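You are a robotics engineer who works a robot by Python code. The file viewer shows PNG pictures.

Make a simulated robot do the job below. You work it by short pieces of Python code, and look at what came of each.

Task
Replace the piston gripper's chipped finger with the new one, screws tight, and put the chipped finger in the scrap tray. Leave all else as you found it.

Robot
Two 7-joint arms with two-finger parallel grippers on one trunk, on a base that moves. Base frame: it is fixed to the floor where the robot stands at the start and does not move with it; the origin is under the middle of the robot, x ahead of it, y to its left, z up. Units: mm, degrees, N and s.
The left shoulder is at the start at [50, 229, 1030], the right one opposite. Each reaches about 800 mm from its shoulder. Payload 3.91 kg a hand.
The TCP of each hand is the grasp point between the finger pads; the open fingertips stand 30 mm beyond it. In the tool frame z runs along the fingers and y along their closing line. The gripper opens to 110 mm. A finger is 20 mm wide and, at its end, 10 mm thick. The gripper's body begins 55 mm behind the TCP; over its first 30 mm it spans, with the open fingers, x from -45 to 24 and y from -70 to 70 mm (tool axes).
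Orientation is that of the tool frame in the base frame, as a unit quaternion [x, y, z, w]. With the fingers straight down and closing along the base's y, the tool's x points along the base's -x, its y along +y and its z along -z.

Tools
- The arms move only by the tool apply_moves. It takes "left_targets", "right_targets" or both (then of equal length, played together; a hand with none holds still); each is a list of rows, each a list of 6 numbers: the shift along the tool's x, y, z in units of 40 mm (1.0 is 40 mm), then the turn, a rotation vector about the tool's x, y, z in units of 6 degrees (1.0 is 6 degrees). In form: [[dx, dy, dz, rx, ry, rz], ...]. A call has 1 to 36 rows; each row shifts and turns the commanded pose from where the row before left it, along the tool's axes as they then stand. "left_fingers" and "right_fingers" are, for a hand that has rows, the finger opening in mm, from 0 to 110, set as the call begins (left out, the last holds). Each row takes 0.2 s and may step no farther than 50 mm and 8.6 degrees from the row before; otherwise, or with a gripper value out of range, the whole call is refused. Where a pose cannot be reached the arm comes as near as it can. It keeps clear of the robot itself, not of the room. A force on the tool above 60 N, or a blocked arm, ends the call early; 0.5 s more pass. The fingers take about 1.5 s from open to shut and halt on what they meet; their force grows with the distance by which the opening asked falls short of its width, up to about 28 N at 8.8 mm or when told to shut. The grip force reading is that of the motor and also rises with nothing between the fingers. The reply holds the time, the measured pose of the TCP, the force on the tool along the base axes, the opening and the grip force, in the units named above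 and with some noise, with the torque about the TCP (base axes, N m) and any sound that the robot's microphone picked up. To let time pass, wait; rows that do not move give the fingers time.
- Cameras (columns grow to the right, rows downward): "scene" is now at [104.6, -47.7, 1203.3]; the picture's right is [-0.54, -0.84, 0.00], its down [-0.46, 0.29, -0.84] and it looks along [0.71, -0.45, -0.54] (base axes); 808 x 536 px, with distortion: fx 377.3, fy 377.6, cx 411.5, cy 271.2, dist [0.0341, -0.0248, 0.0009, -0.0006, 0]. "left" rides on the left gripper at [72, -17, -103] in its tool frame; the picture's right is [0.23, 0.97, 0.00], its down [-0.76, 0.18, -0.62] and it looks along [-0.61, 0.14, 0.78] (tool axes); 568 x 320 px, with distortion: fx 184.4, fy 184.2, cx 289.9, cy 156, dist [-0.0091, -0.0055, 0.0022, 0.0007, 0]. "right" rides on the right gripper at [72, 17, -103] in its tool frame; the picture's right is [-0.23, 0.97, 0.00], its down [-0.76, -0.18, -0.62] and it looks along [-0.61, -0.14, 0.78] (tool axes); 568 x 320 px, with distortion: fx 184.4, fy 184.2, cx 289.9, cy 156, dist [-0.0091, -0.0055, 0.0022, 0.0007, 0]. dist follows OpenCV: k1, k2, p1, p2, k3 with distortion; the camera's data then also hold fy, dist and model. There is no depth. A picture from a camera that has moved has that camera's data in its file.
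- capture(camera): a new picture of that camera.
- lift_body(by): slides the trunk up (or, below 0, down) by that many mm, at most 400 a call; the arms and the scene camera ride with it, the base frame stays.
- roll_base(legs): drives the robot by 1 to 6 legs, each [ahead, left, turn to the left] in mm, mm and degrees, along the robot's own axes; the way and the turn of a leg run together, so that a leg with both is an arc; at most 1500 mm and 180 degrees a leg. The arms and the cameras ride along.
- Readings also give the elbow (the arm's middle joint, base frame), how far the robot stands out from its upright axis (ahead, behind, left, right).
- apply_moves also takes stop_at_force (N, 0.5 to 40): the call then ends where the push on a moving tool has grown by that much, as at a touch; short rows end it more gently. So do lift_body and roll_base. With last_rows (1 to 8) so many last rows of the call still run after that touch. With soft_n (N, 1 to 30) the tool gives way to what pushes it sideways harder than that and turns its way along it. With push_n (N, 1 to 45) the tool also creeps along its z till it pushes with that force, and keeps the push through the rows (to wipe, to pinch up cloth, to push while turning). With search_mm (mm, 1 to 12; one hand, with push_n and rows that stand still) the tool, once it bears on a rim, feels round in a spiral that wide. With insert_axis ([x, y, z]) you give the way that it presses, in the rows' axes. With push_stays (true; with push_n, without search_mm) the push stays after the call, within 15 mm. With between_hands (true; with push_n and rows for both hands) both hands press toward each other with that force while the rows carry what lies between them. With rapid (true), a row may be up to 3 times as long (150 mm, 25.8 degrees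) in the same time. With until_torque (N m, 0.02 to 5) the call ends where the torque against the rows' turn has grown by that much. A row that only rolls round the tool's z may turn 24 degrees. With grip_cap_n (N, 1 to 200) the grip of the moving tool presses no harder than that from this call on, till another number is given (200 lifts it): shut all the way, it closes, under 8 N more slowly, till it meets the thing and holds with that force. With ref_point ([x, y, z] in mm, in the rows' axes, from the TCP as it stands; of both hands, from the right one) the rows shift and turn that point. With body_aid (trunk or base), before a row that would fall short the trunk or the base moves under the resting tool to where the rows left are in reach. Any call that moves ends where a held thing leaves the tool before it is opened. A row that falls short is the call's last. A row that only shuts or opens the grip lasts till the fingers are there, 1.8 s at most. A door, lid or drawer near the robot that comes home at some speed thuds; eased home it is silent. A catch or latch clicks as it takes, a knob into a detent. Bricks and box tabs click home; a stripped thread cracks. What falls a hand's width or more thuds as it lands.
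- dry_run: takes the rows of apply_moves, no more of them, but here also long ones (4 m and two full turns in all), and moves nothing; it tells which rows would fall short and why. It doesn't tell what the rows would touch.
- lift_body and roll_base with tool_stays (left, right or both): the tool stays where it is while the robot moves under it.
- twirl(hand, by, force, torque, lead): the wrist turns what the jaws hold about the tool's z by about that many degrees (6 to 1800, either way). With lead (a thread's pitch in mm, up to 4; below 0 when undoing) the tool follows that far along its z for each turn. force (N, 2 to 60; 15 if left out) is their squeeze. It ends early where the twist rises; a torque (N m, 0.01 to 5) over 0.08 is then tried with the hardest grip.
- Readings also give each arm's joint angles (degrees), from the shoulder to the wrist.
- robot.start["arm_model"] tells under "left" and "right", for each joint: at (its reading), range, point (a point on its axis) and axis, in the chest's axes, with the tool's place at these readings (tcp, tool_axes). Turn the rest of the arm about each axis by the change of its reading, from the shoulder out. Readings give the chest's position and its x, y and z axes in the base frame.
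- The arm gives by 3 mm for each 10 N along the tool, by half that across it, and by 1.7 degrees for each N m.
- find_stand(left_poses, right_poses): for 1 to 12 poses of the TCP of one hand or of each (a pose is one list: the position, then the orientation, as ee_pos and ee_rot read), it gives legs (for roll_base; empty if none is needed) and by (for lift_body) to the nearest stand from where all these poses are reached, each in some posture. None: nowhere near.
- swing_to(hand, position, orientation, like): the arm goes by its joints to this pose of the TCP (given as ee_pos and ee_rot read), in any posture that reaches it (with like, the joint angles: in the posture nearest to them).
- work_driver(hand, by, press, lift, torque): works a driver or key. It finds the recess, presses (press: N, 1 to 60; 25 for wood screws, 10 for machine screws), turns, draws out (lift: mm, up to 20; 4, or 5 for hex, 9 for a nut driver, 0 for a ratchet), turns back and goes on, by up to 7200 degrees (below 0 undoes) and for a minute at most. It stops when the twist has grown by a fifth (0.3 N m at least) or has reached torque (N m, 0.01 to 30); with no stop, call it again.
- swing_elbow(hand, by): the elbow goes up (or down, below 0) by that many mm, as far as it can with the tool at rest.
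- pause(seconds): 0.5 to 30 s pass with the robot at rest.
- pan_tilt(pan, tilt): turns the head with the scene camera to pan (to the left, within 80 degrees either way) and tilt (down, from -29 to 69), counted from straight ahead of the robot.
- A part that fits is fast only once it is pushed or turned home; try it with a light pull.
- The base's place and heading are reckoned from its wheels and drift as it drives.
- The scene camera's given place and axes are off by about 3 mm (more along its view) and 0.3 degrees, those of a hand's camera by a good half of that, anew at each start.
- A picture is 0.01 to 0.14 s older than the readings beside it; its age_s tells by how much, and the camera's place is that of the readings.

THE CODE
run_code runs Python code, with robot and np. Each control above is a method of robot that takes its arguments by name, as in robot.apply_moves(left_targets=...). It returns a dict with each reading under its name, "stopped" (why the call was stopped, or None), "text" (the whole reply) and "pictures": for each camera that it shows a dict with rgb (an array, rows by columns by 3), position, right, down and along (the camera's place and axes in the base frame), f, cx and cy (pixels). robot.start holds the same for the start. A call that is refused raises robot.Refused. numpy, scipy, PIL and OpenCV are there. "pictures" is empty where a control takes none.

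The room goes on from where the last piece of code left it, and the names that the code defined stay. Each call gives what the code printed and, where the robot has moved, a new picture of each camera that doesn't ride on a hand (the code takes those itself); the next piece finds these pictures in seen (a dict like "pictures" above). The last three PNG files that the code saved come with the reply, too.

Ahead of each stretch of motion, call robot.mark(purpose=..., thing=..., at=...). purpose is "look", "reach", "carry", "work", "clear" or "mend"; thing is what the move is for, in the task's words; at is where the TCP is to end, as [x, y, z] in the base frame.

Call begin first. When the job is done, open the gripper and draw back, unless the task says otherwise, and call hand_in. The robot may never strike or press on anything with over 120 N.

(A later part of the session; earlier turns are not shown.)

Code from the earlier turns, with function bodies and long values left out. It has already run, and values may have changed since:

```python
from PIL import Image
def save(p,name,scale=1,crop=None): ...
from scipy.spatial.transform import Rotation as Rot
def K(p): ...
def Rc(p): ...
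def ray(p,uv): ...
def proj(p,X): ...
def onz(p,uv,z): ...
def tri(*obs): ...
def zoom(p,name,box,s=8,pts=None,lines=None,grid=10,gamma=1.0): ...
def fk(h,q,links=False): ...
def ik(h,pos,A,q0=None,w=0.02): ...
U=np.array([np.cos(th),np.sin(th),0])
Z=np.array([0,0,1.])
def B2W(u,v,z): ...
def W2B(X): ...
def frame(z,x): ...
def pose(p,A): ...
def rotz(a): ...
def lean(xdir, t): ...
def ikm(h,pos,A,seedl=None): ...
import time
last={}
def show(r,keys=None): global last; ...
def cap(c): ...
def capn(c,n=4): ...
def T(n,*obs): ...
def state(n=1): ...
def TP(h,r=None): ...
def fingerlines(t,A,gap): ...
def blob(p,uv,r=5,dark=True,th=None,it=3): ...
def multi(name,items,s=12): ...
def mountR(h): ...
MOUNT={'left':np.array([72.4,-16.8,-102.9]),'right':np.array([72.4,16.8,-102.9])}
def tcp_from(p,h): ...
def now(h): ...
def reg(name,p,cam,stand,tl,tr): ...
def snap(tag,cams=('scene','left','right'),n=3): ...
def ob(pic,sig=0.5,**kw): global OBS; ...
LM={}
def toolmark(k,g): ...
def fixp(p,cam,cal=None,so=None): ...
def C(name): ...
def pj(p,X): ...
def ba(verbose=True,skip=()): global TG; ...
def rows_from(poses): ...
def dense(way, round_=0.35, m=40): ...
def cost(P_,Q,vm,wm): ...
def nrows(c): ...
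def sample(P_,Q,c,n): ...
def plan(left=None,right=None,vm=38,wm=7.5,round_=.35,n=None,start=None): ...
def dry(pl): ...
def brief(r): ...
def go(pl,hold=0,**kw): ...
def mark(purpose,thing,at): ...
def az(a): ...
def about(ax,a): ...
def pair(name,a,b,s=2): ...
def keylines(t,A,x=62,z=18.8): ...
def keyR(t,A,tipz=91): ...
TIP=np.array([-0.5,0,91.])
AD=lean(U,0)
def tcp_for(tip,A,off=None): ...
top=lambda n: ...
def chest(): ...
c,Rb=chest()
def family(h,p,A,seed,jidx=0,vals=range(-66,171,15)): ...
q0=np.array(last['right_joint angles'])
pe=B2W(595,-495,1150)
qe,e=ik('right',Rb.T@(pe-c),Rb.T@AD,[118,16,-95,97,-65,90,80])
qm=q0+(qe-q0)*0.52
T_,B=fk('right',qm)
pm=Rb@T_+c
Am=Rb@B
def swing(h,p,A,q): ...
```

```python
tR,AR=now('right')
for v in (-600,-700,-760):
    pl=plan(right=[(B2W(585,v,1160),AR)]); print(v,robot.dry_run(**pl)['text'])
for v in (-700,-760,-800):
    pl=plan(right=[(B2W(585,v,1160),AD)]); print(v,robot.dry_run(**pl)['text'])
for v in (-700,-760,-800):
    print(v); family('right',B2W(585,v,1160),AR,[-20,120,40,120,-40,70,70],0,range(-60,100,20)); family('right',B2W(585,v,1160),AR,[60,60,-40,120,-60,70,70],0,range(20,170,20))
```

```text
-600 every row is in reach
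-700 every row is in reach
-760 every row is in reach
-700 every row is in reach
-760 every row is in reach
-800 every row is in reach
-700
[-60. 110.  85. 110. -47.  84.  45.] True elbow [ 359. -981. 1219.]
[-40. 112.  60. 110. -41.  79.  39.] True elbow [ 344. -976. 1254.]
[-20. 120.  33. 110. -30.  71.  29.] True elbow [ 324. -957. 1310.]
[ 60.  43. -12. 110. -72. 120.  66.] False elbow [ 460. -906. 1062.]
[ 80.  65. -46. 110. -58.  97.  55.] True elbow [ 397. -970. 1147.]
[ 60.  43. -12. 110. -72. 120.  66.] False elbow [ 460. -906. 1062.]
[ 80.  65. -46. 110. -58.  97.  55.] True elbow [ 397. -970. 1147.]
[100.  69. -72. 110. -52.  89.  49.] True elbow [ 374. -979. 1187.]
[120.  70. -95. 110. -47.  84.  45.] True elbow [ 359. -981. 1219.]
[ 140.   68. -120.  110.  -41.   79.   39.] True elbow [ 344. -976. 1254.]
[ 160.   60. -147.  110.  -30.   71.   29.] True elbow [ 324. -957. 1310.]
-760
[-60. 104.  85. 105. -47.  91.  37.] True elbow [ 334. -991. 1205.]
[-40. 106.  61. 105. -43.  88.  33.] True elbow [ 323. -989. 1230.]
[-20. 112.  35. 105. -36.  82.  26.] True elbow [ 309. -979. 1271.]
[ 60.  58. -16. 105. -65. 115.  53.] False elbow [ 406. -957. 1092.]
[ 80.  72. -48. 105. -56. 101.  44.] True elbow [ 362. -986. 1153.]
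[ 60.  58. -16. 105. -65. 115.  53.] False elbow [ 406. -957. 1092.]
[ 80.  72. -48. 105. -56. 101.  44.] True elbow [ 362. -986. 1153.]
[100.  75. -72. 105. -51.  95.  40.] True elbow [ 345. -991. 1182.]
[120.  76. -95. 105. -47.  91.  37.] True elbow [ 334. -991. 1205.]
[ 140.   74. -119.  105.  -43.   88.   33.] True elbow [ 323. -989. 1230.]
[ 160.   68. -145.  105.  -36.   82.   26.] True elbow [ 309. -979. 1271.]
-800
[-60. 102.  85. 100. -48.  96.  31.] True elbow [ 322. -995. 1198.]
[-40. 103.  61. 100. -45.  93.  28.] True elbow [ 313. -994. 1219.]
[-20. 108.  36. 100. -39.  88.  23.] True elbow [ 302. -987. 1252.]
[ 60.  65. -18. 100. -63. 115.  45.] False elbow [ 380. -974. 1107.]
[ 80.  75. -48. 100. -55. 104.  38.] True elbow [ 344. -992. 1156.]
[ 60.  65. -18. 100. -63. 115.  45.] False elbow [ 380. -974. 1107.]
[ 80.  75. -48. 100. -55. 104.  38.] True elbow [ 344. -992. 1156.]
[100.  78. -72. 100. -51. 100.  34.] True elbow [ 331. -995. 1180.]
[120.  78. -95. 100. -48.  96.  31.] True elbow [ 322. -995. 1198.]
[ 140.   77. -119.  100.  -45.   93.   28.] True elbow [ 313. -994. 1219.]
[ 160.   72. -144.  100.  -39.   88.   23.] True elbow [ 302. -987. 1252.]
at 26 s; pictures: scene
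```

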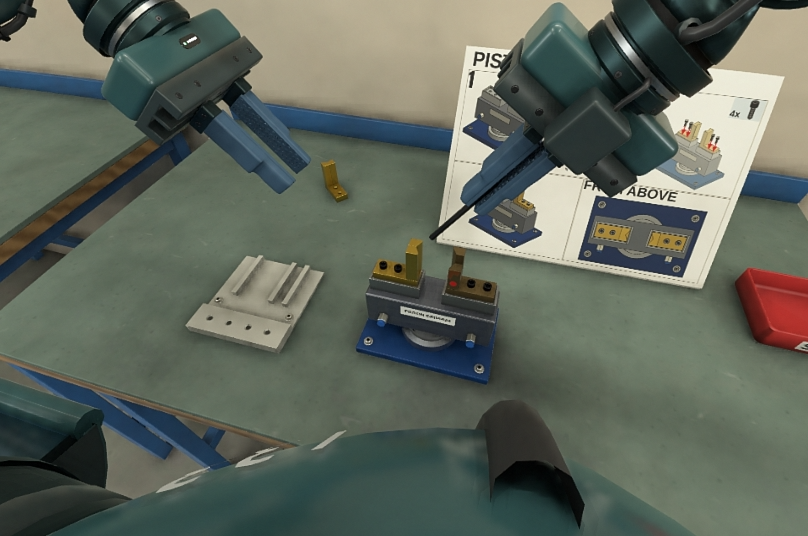

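```python
pm=B2W(570,-730,1165)
qm,e=ik('right',Rb.T@(pm-c),Rb.T@AR,[95,73,-66,107,-51,93,43]); print(qm,e)
for s in np.linspace(0,1,6):
    q=q0+(qm-q0)*s; T_,B,pts=fk('right',q,True); T_=Rb@T_+c;B=Rb@B
    print(round(s,1),'tcp',W2B(T_).round(0),'tip',W2B(T_+B@TIP).round(0),'cam',W2B(T_+B@MOUNT['right']).round(0),'elbow',W2B(Rb@pts[3]+c).round(0))
mark('mend','hex key to the outer screw (other arm posture)',pm)
try:
    swing('right',pm,AR,qm)
except robot.Refused as ex:
    print('refused',ex)
    r=go(plan(right=[(pm,AR)]))
```

```text
[ 96.  74. -66. 110. -51.  94.  47.] 0.0
0.0 tcp [ 571. -453. 1137.] tip [ 572. -402. 1062.] cam [ 643. -525. 1213.] elbow [ 498. -851. 1270.]
0.2 tcp [ 633. -633. 1176.] tip [ 661. -608. 1093.] cam [ 663. -700. 1280.] elbow [ 382. -914. 1338.]
0.4 tcp [ 607. -786. 1209.] tip [ 644. -767. 1128.] cam [ 613. -863. 1309.] elbow [ 271. -965. 1311.]
0.6 tcp [ 572. -842. 1184.] tip [ 607. -806. 1108.] cam [ 580. -939. 1266.] elbow [ 232. -997. 1228.]
0.8 tcp [ 570. -803. 1158.] tip [ 591. -749. 1087.] cam [ 608. -904. 1224.] elbow [  275. -1005.  1165.]
1.0 tcp [ 569. -731. 1162.] tip [ 568. -680. 1086.] cam [ 642. -803. 1236.] elbow [ 352. -989. 1178.]
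t 32.6 stopped: None
  left uvz [ 569.4 -255.9 1130.2] F [0.1, -1.3, -1.3] M [0.02, -0.01, 0.01] gap 23.5 grip 0.1 q [98.9, 76.0, -79.6, 118.6, -50.4, 76.4, -44.4]
  right uvz [ 570.1 -731.7 1163.2] F [-0.9, -0.3, -0.7] M [0.02, -0.01, -0.02] gap 4.3 grip 27.8 q [81.8, 72.8, -51.3, 111.5, -54.7, 95.3, 48.3]
at 33 s; pictures: scene
```

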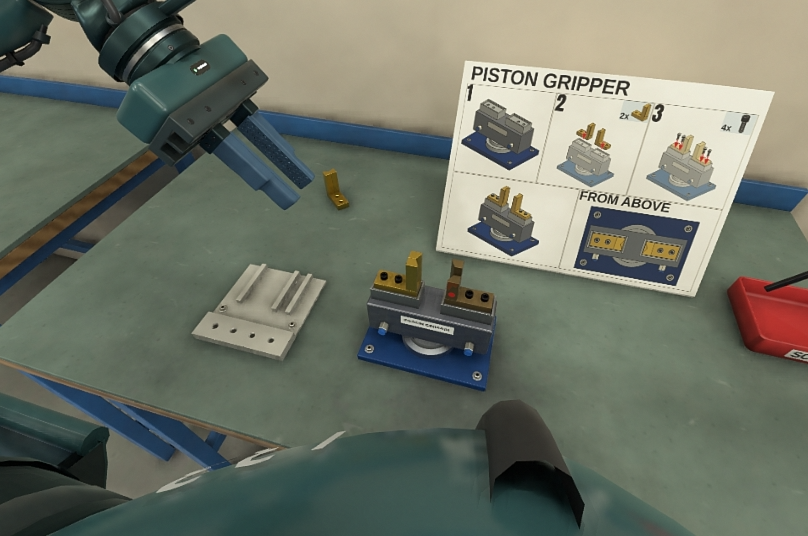

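```python
print(last['chest position'],last['trunk travel left (down, up)'])
def ok(pl):
    t=robot.dry_run(**pl)['text']
    if 'every row is in reach' not in t: raise Exception(t)
    return pl
A1=about(U,5)@AD
w=[(tcp_for(B2W(600,-480,1035),A1),A1),(tcp_for(B2W(603.9,-467.7,982),AD),AD)]
pl=ok(plan(right=w,vm=32))
mark('carry','hex key to the outer screw',w[-1][0])
r=go(pl,hold=1)
snap('7')
tR,AR=now('right'); print('tip',W2B(tR+AR@TIP),'z axis',W2B(AR[:,2]))
def zc(n,name,X,h=40,s=12,**kw):
    u,v=proj(C(n),X)[0]; return zoom(C(n),name,(int(u-h),int(v-h),int(u+h),int(v+h)),s,**kw)
zc('S7','a.png',LM['s_out'],lines=keyR(tR,AR),pts=[top('s_in'),top('s_out')],gamma=.7)
zc('R7','b.png',LM['s_out'],lines=keyR(tR,AR),pts=[top('s_in'),top('s_out')],gamma=.6)
zc('L7','c.png',LM['s_out'],h=25,lines=keyR(tR,AR),pts=[top('s_in'),top('s_out')],gamma=.6)
```

```text
[353.6, -367.2, 1173.7] [-391.0, 112.0]
t 35.4 stopped: None
  ! right joints allow a turn about the tool's z of: [90.0, -250.0]
  left uvz [ 569.7 -255.  1131.2] F [0.2, 0.0, -0.4] M [-0.02, 0.02, -0.01] gap 23.5 grip 0.1 q [98.7, 75.2, -77.0, 117.7, -49.7, 78.2, -43.1]
  right uvz [ 603.8 -468.5 1074.1] F [0.2, -0.2, -1.0] M [0.03, -0.04, -0.02] gap 4.3 grip 27.9 q [98.6, 15.0, -81.1, 98.3, -80.4, 99.4, 84.5]
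tip [ 603.64491675 -468.04072882  983.13900747] z axis [ 0.00343967  0.00501167 -0.99998153]
at 35 s; pictures: scene, a.png, b.png, c.png
```

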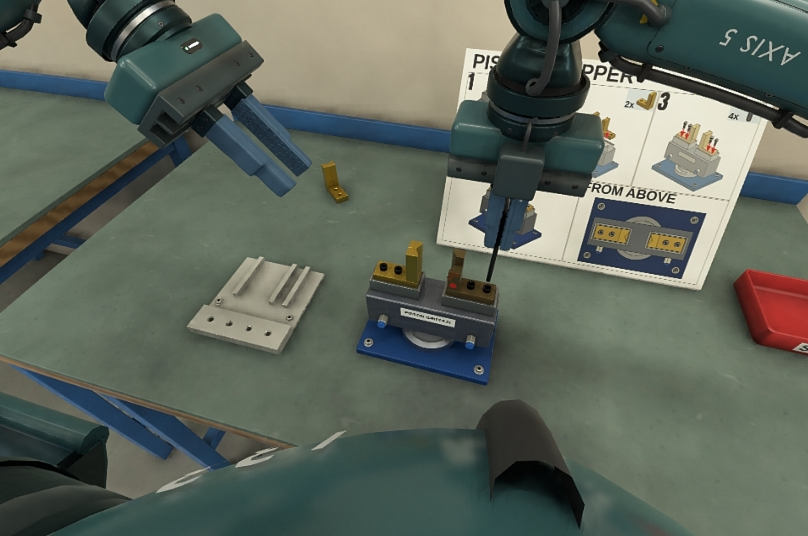

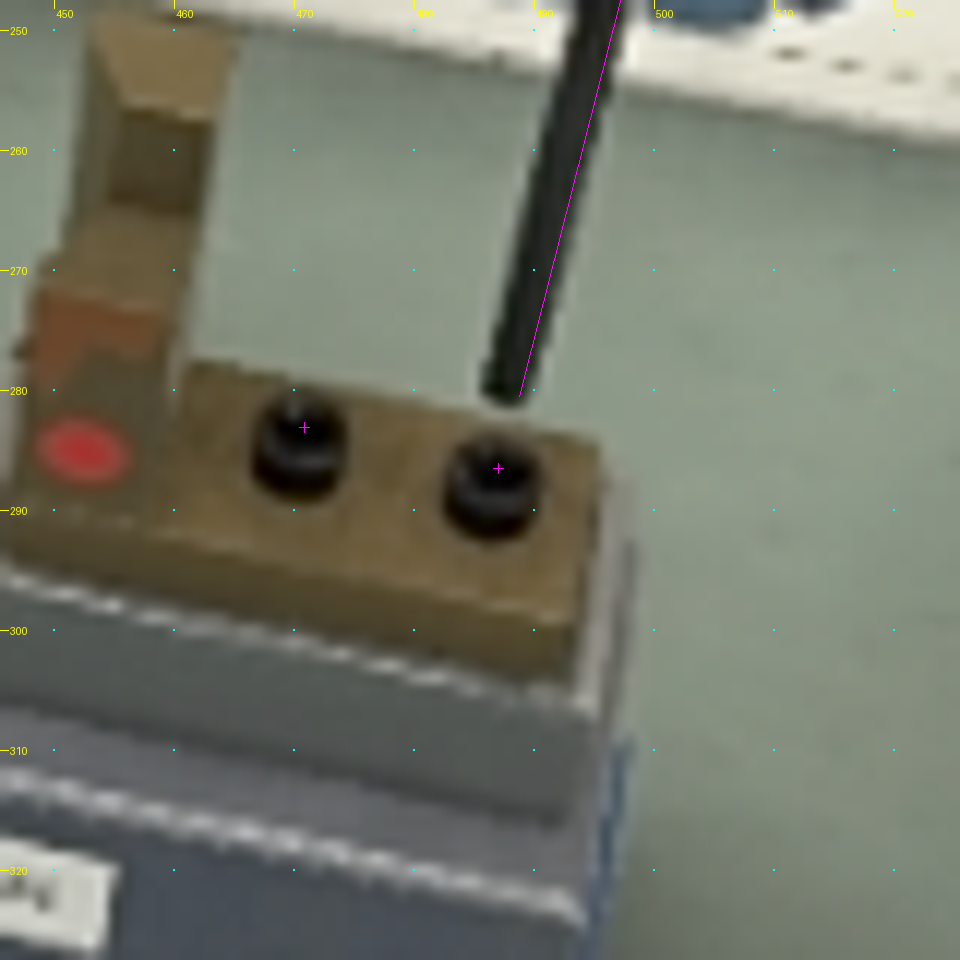

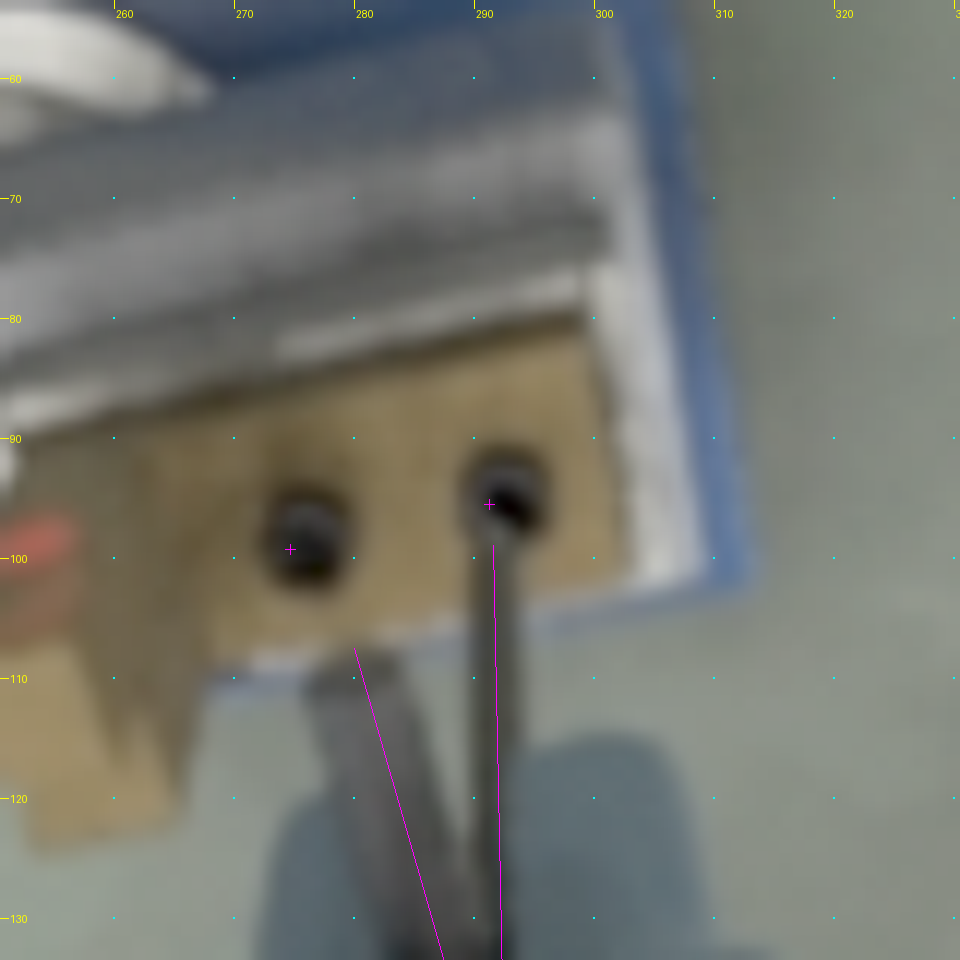

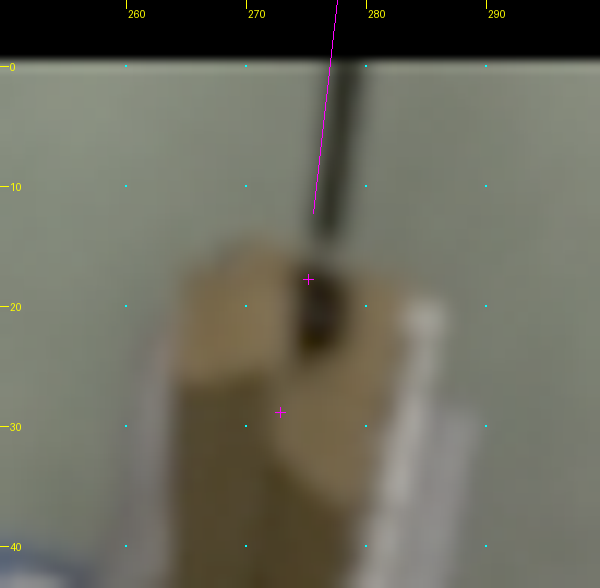

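```python
zoom(C('S2'),'a.png',(722,90,772,130),20,gamma=.7)
zoom(C('S1'),'b.png',(455,100,735,290),5,grid=0)
```

```text
at 35 s; pictures: a.png, b.png
```

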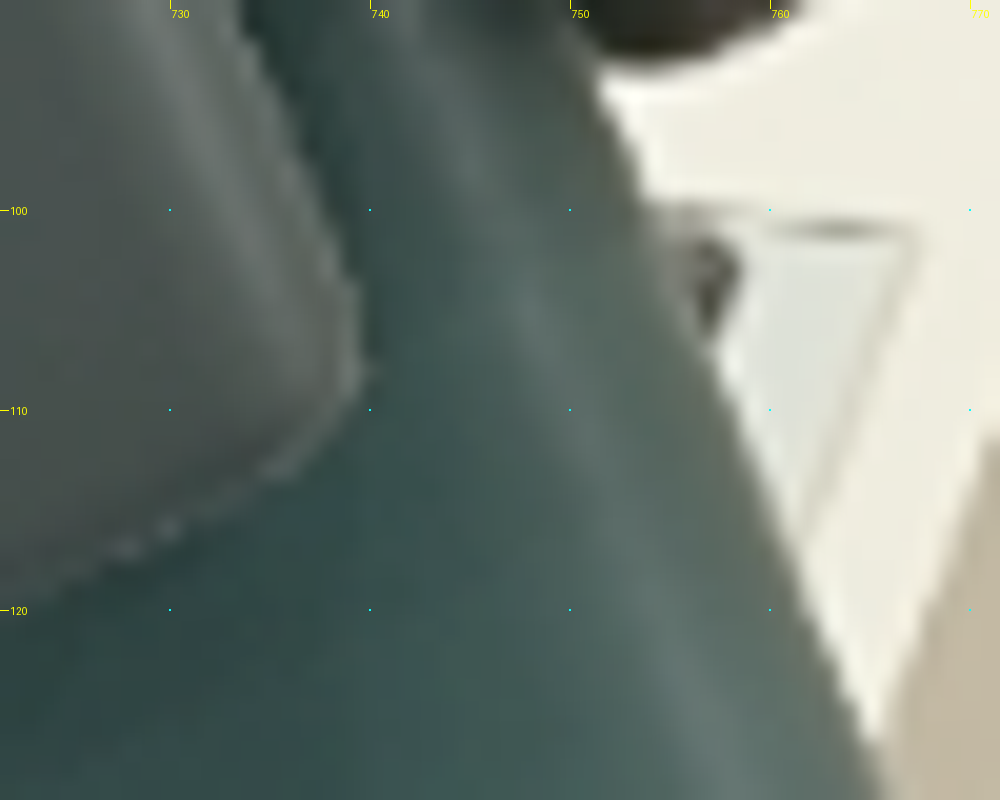

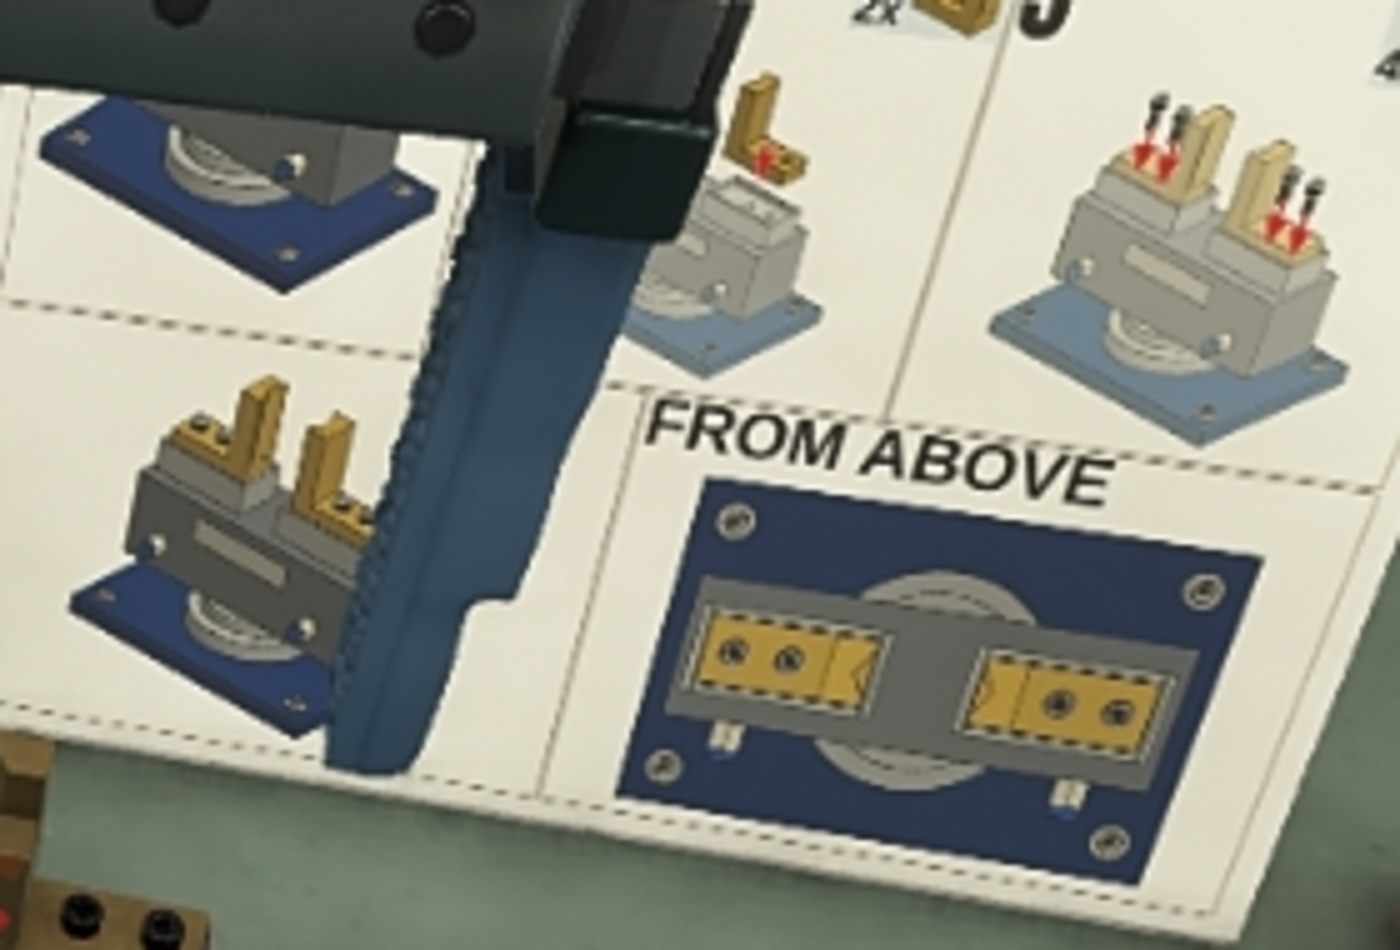

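```python
zoom(C('S1'),'a.png',(722,90,772,130),16,gamma=.7)
def shift(h,d,n=2,hold=0,**kw):
    t,A=now(h); v=(A.T@np.array(d,float))/40/n
    return go({h+'_targets':[[float(x) for x in v]+[0,0,0]]*n},hold=hold,**kw)
tR,AR=now('right')
mark('work','outer screw of the chipped finger',tR+B2W(0,-1,-13))
r=shift('right',B2W(0.2,-1.0,-4),hold=1)
tR,AR=now('right'); print('tip',W2B(tR+AR@TIP),'z axis',W2B(AR[:,2]))
snap('8',('scene','right'))
zc('S8','b.png',LM['s_out'],h=25,s=16,lines=keyR(tR,AR),pts=[top('s_in'),top('s_out')],gamma=.7)
zc('R8','c.png',LM['s_out'],h=25,s=16,lines=keyR(tR,AR),pts=[top('s_in'),top('s_out')],gamma=.6)
```

```text
t 36.1 stopped: None
  ! right joints allow a turn about the tool's z of: [90.0, -250.0]
  left uvz [ 569.6 -255.1 1131.2] F [-0.5, -0.2, 0.3] M [0.0, -0.03, 0.01] gap 23.5 grip 0.0 q [98.7, 75.3, -77.0, 117.7, -49.7, 78.2, -43.1]
  right uvz [ 606.1 -470.2 1070.3] F [0.3, 0.4, -1.2] M [0.02, 0.03, -0.01] gap 4.3 grip 27.8 q [98.3, 15.2, -81.3, 98.3, -80.7, 99.1, 84.2]
tip [ 606.16724952 -469.59386729  979.30335274] z axis [ 0.0058213   0.00695957 -0.99995884]
at 36 s; pictures: scene, a.png, b.png, c.png
```

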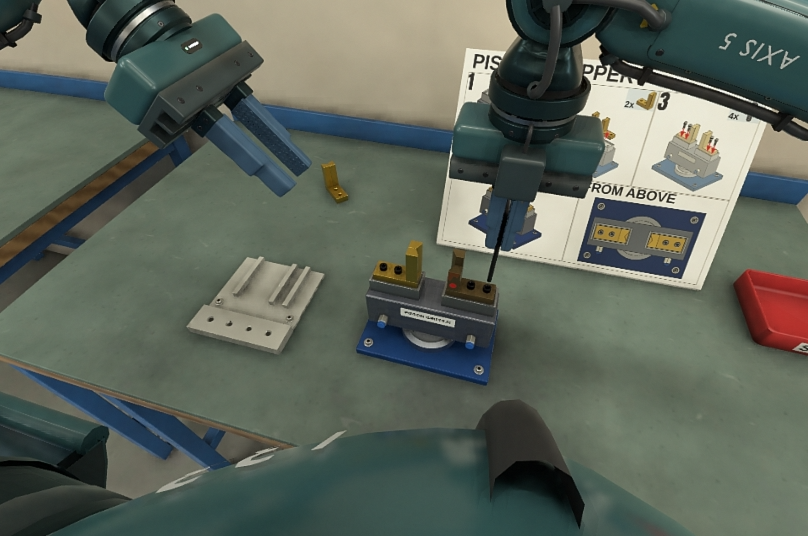

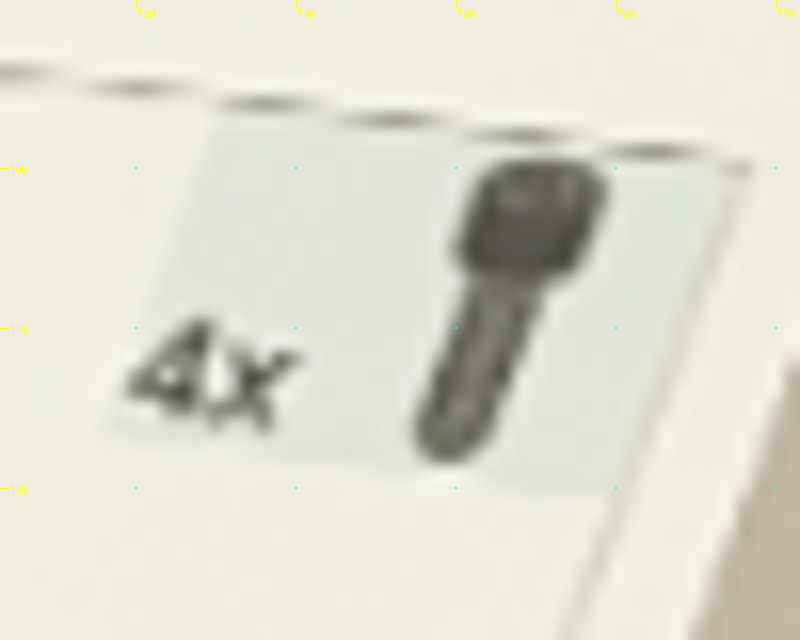

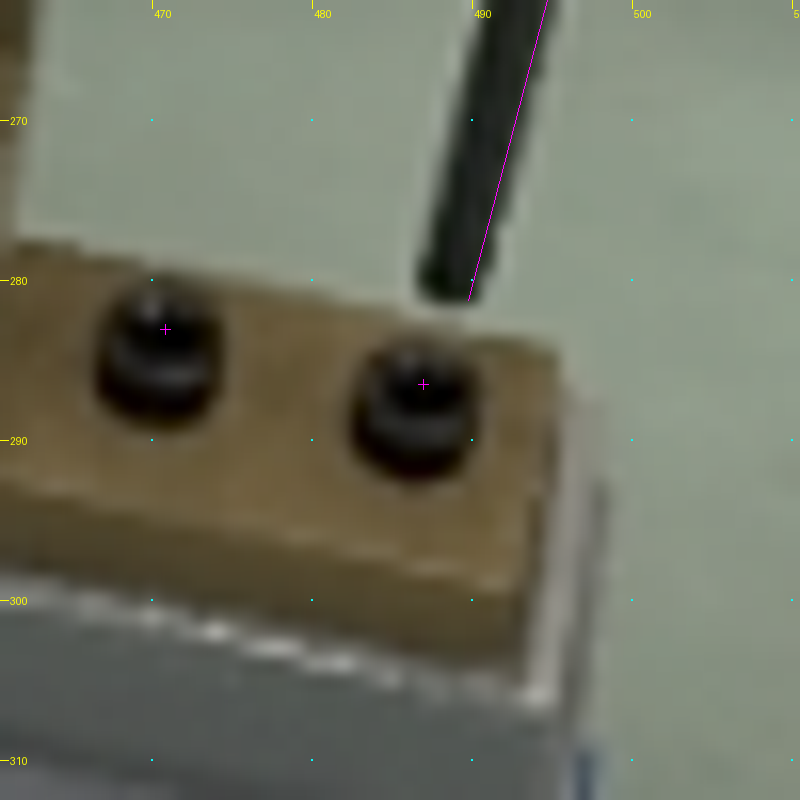

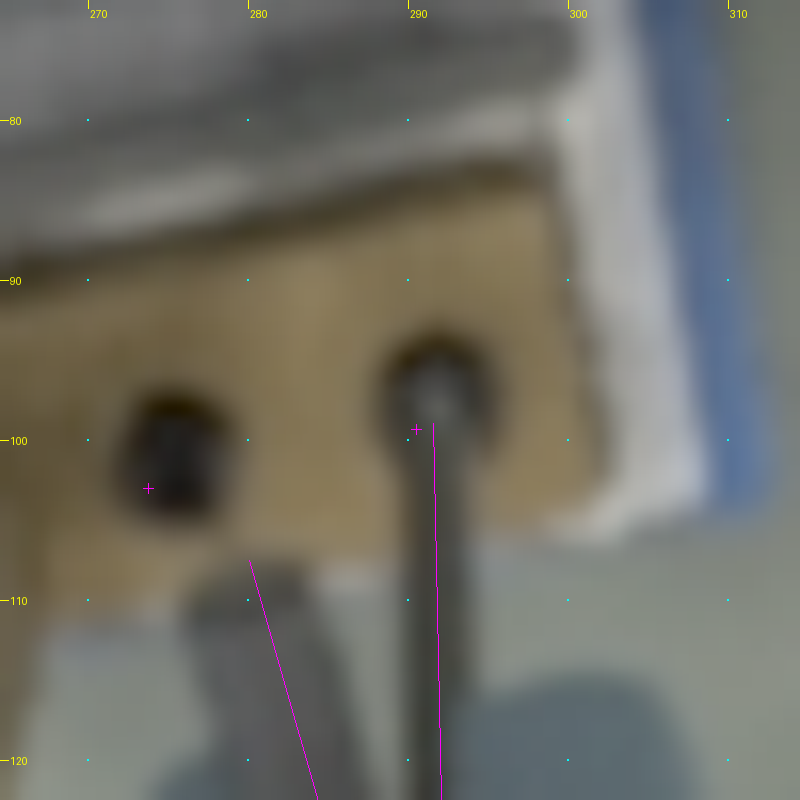

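```python
r=shift('right',B2W(-1.2,0.4,-0.5),n=1,hold=1)
tR,AR=now('right'); print('tip',W2B(tR+AR@TIP))
r=robot.work_driver(hand='right',by=-1800,press=10,lift=5); brief(r)
tR,AR=now('right'); print('tip',W2B(tR+AR@TIP),'z axis',W2B(AR[:,2]),'x',W2B(AR[:,0]))
snap('9',('scene','right'))
zc('S9','b.png',LM['s_out'],h=30,s=14,lines=keyR(tR,AR),pts=[top('s_in'),top('s_out')],gamma=.7)
zc('R9','c.png',LM['s_out'],h=40,s=12,lines=keyR(tR,AR),pts=[top('s_in'),top('s_out')],gamma=.6)
```

```text
t 36.8 stopped: None
  ! right joints allow a turn about the tool's z of: [90.0, -250.0]
  left uvz [ 569.6 -255.1 1131.2] F [0.0, -0.3, 0.0] M [-0.01, 0.01, -0.01] gap 23.5 grip 0.1 q [98.7, 75.3, -77.0, 117.7, -49.7, 78.2, -43.1]
  right uvz [ 603.8 -468.7 1070. ] F [0.0, 0.1, -0.2] M [-0.03, -0.01, -0.01] gap 4.3 grip 28.4 q [98.2, 15.2, -81.4, 98.5, -80.8, 99.0, 84.5]
tip [ 603.84580487 -468.11834573  979.00724533]
t 100.7 stopped: None
  ! turned: -391.0
  left uvz [ 569.6 -255.2 1131.4] F [0.0, 0.0, 0.5] M [-0.03, 0.01, 0.01] gap 23.5 grip 0.0 q [98.8, 75.3, -77.4, 117.8, -49.7, 78.0, -43.2]
  right uvz [ 601.4 -470.1 1070.6] F [0.1, 0.4, -0.5] M [0.01, 0.0, -0.02] gap 4.3 grip 28.1 q [97.1, 14.7, -80.4, 98.5, -81.4, 100.7, -137.7]
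tip [ 601.83169443 -470.4439307   979.64685221] z axis [ 0.00022584 -0.00744797 -0.99997224] x [-0.73909831 -0.67358011  0.00485003]
at 101 s; pictures: scene, b.png, c.png
```

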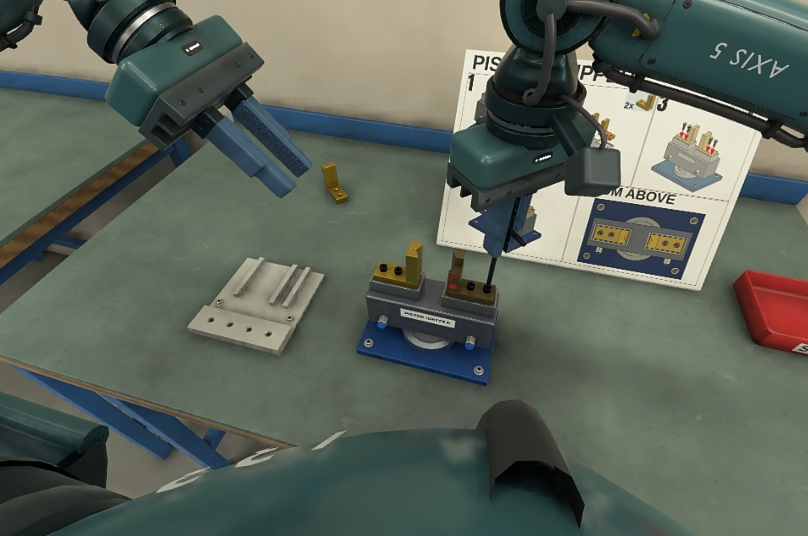

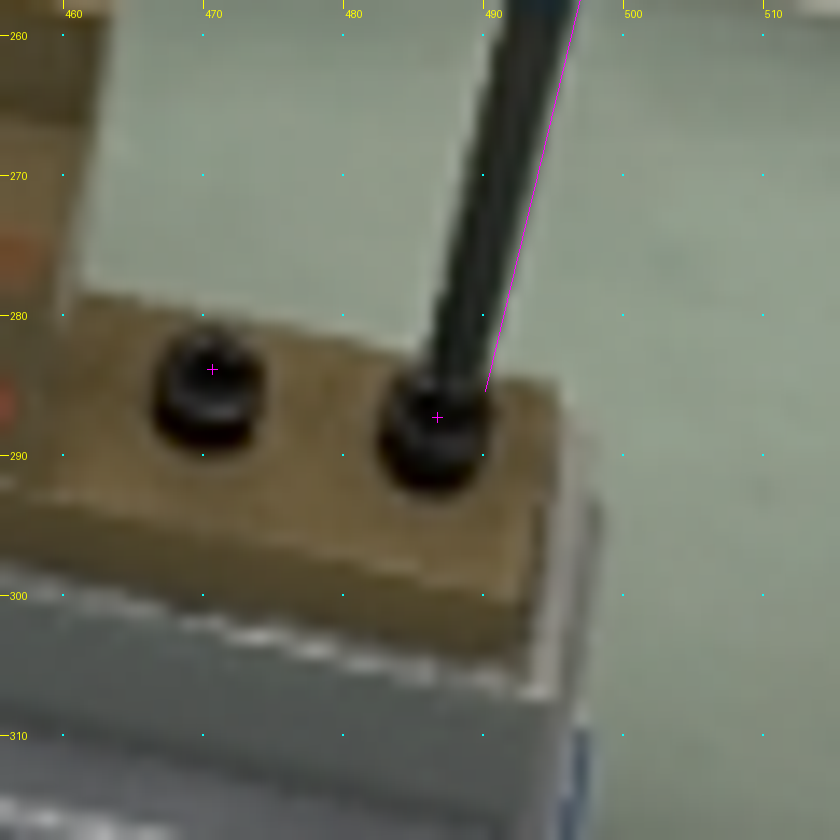

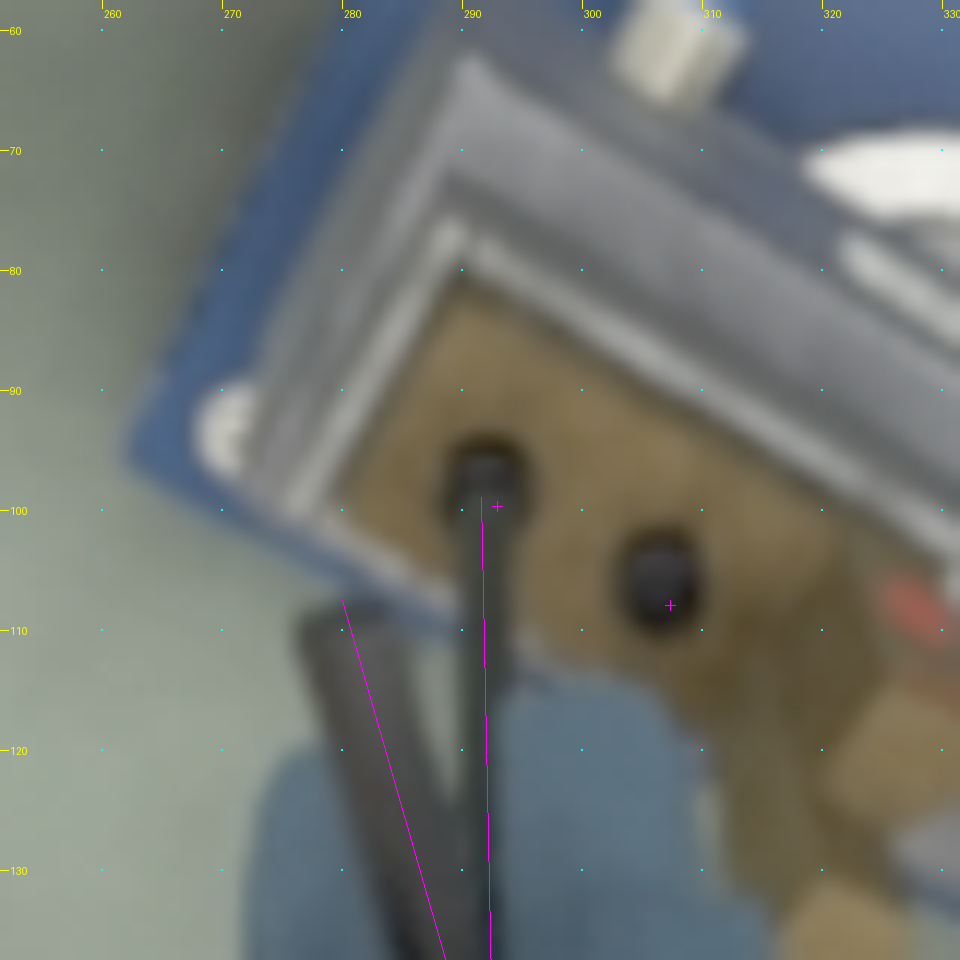

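```python
t0=time.time()
r=robot.work_driver(hand='right',by=-2400,press=10,lift=5); brief(r); print(time.time()-t0)
def chk(tag,scr='s_out'):
    tR,AR=now('right'); print('tip',W2B(tR+AR@TIP).round(1),'z axis',W2B(AR[:,2]).round(4),'x',W2B(AR[:,0]).round(2))
    snap(tag,('scene','right'))
    lad=[LM[k]+Z*z for k in ('s_in','s_out') for z in (3,)]
    a=zc('S'+tag,None,(LM['s_out']+LM['s_in'])/2+Z*8,h=26,s=14,lines=keyR(tR,AR),pts=lad,gamma=.6)
    b=zc('R'+tag,None,LM[scr],h=33,s=11,lines=keyR(tR,AR),pts=lad,gamma=.6)
    im=Image.new('RGB',(a.width+b.width,max(a.height,b.height))); im.paste(a,(0,0)); im.paste(b,(a.width,0)); im.save('a.png')
chk('10')
```

```text
t 148.0 stopped: None
  ! turned: -1031.0
  left uvz [ 569.6 -255.2 1131.4] F [-0.5, -0.3, 0.5] M [-0.04, 0.03, 0.0] gap 23.5 grip 0.1 q [98.7, 75.4, -77.5, 117.9, -49.8, 77.8, -43.4]
  right uvz [ 602.6 -469.7 1072.6] F [0.2, 1.4, -0.6] M [0.0, 0.02, -0.01] gap 4.3 grip 28.2 q [97.9, 14.9, -81.2, 98.3, -80.3, 99.8, -122.4]
49.60577344894409
tip [ 602.3 -469.8  981.6] z axis [-0.0084 -0.0036 -1.    ] x [-0.89 -0.45  0.01]
at 148 s; pictures: scene, a.png
```

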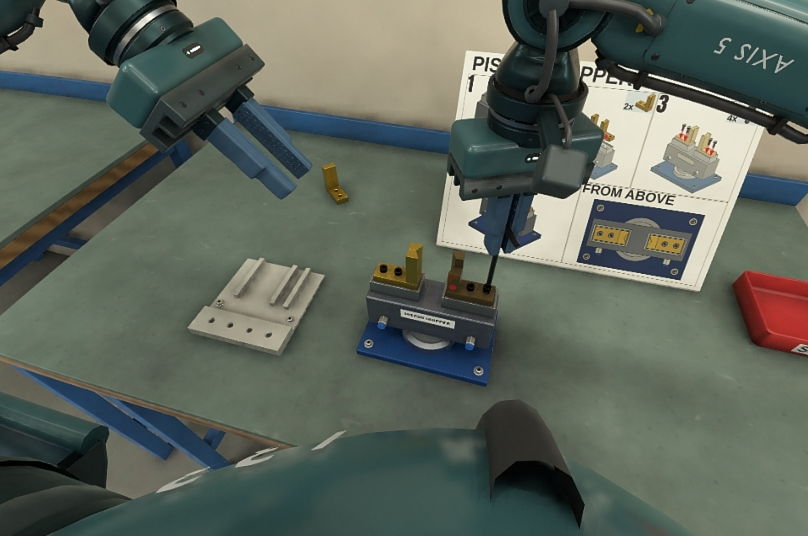

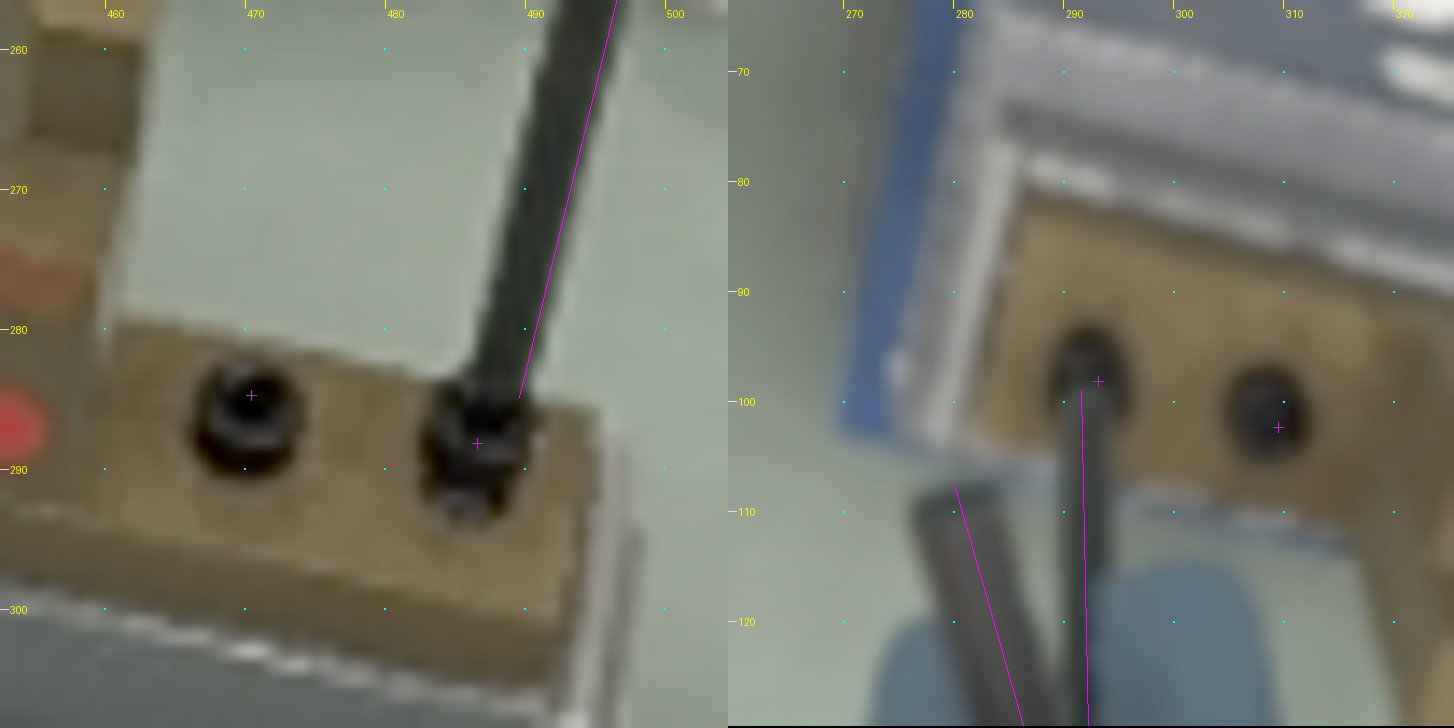

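```python
r=robot.work_driver(hand='right',by=-1500,press=10,lift=5); brief(r)
chk('11')
```

```text
t 193.8 stopped: it comes no further out
  ! turned: -1031.0
  ! stopped: it comes no further out
  left uvz [ 569.6 -255.  1131.5] F [0.4, 0.6, -1.1] M [-0.01, -0.01, -0.02] gap 23.5 grip 0.0 q [98.8, 75.4, -77.5, 117.8, -49.7, 77.9, -43.3]
  right uvz [ 602.4 -469.2 1070.3] F [0.5, -0.1, -0.2] M [-0.02, -0.03, -0.01] gap 4.3 grip 27.9 q [96.5, 14.9, -80.0, 97.7, -80.7, 100.7, -107.1]
tip [ 601.  -468.9  979.3] z axis [-0.0207  0.0023 -0.9998] x [-0.98 -0.19  0.02]
at 194 s; pictures: scene, a.png
```

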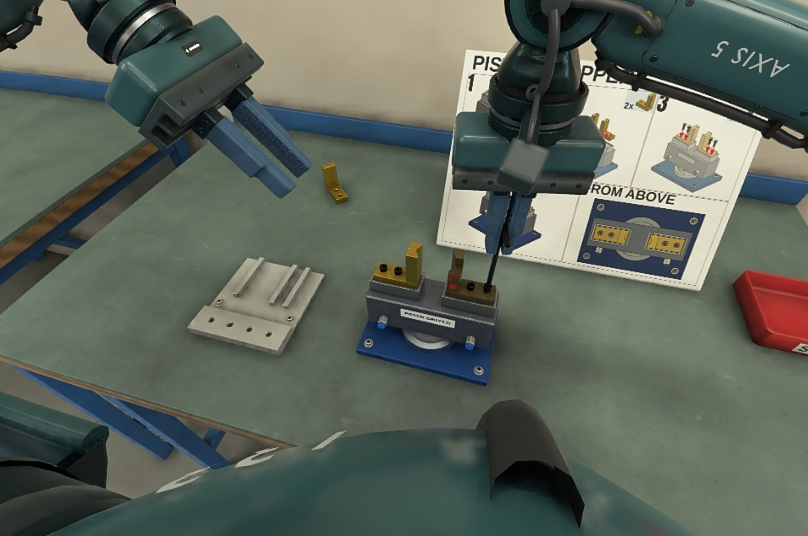

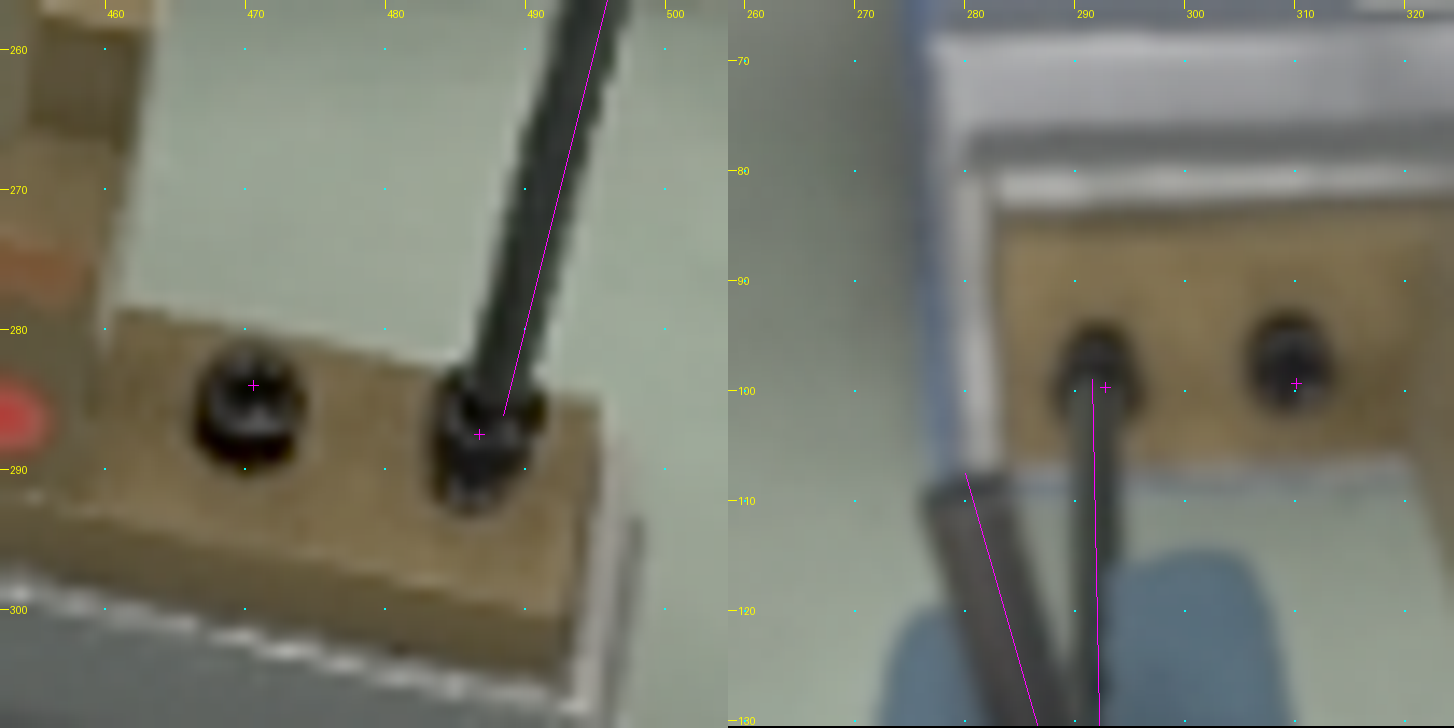

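```python
TIP=np.array([-1.5,0,91.])
tR,AR=now('right'); tip=tR+AR@TIP; print(W2B(tip))
A2=frame(-Z,AR[:,0])
tgt=B2W(603.2,-450.3,979.5)
w=[(tR+Z*12,AR),(tcp_for(tgt+Z*12,A2),A2),(tcp_for(tgt,A2),A2)]
mark('reach','inner screw of the chipped finger',w[-1][0])
r=go(ok(plan(right=w,vm=8,round_=.2)),hold=1)
chk('12','s_in')
```

```text
[ 601.98762879 -468.72265038  979.2719573 ]
t 195.7 stopped: None
  ! right joints allow a turn about the tool's z of: [320.0, -60.0]
  left uvz [ 569.7 -255.  1131.3] F [0.1, 0.2, 0.2] M [-0.04, 0.03, -0.01] gap 23.5 grip 0.0 q [98.9, 75.3, -77.4, 117.7, -49.6, 78.1, -43.2]
  right uvz [ 602.7 -451.6 1068.7] F [0.4, -0.1, -0.6] M [0.0, 0.01, 0.0] gap 4.3 grip 27.9 q [100.0, 12.0, -83.6, 96.0, -79.3, 97.4, -106.3]
tip [ 604.3 -451.5  977.7] z axis [ 0.0014 -0.0016 -1.    ] x [-0.98 -0.19 -0.  ]
at 196 s; pictures: scene, a.png
```

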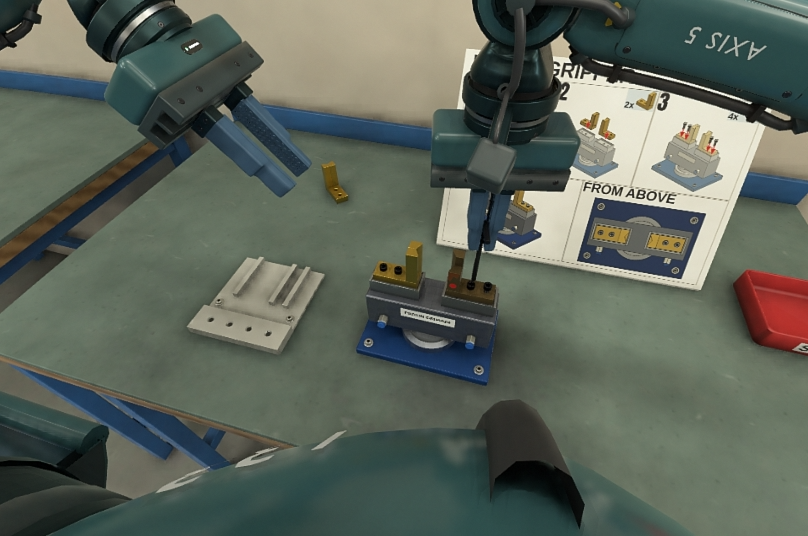

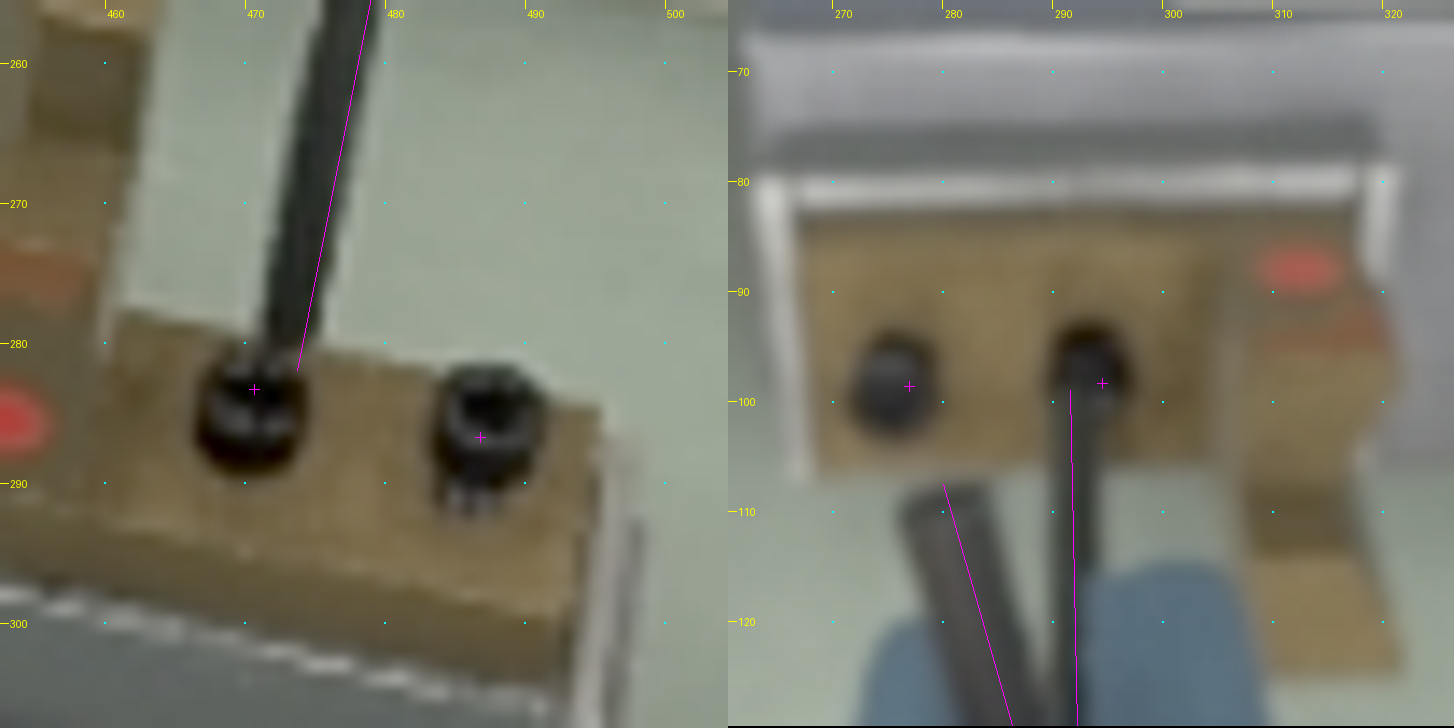

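```python
mark('work','inner screw of the chipped finger',now('right')[0]+B2W(-.6,1.3,-8))
r=shift('right',B2W(-0.6,1.2,0.3),n=1,hold=1)
tR,AR=now('right'); print('tip',W2B(tR+AR@TIP))
r=robot.work_driver(hand='right',by=-1800,press=10,lift=5); brief(r)
chk('13','s_in')
```

```text
t 196.3 stopped: None
  ! right joints allow a turn about the tool's z of: [320.0, -60.0]
  left uvz [ 569.6 -254.9 1131.3] F [-0.7, 0.0, 0.3] M [0.05, -0.03, 0.02] gap 23.5 grip 0.0 q [98.9, 75.3, -77.4, 117.7, -49.7, 78.1, -43.2]
  right uvz [ 601.1 -449.3 1070. ] F [-0.3, 0.1, -0.3] M [0.0, -0.02, 0.03] gap 4.3 grip 28.4 q [100.0, 11.7, -83.6, 95.9, -79.3, 97.4, -106.2]
tip [ 602.68637827 -449.25964967  979.00758107]
t 253.0 stopped: None
  ! turned: -704.0
  left uvz [ 569.7 -255.  1131.5] F [0.3, 0.1, 0.0] M [0.0, 0.04, -0.01] gap 23.5 grip 0.1 q [99.1, 75.2, -77.2, 117.6, -49.5, 78.3, -43.0]
  right uvz [ 602.2 -450.5 1069.5] F [0.0, 0.4, 0.6] M [0.02, -0.03, -0.02] gap 4.3 grip 27.6 q [96.7, 11.1, -79.7, 95.1, -81.5, 101.5, -131.5]
tip [ 602.2 -450.3  978.4] z axis [-0.0136 -0.0079 -0.9999] x [-0.8  -0.59  0.02]
at 253 s; pictures: scene, a.png
```

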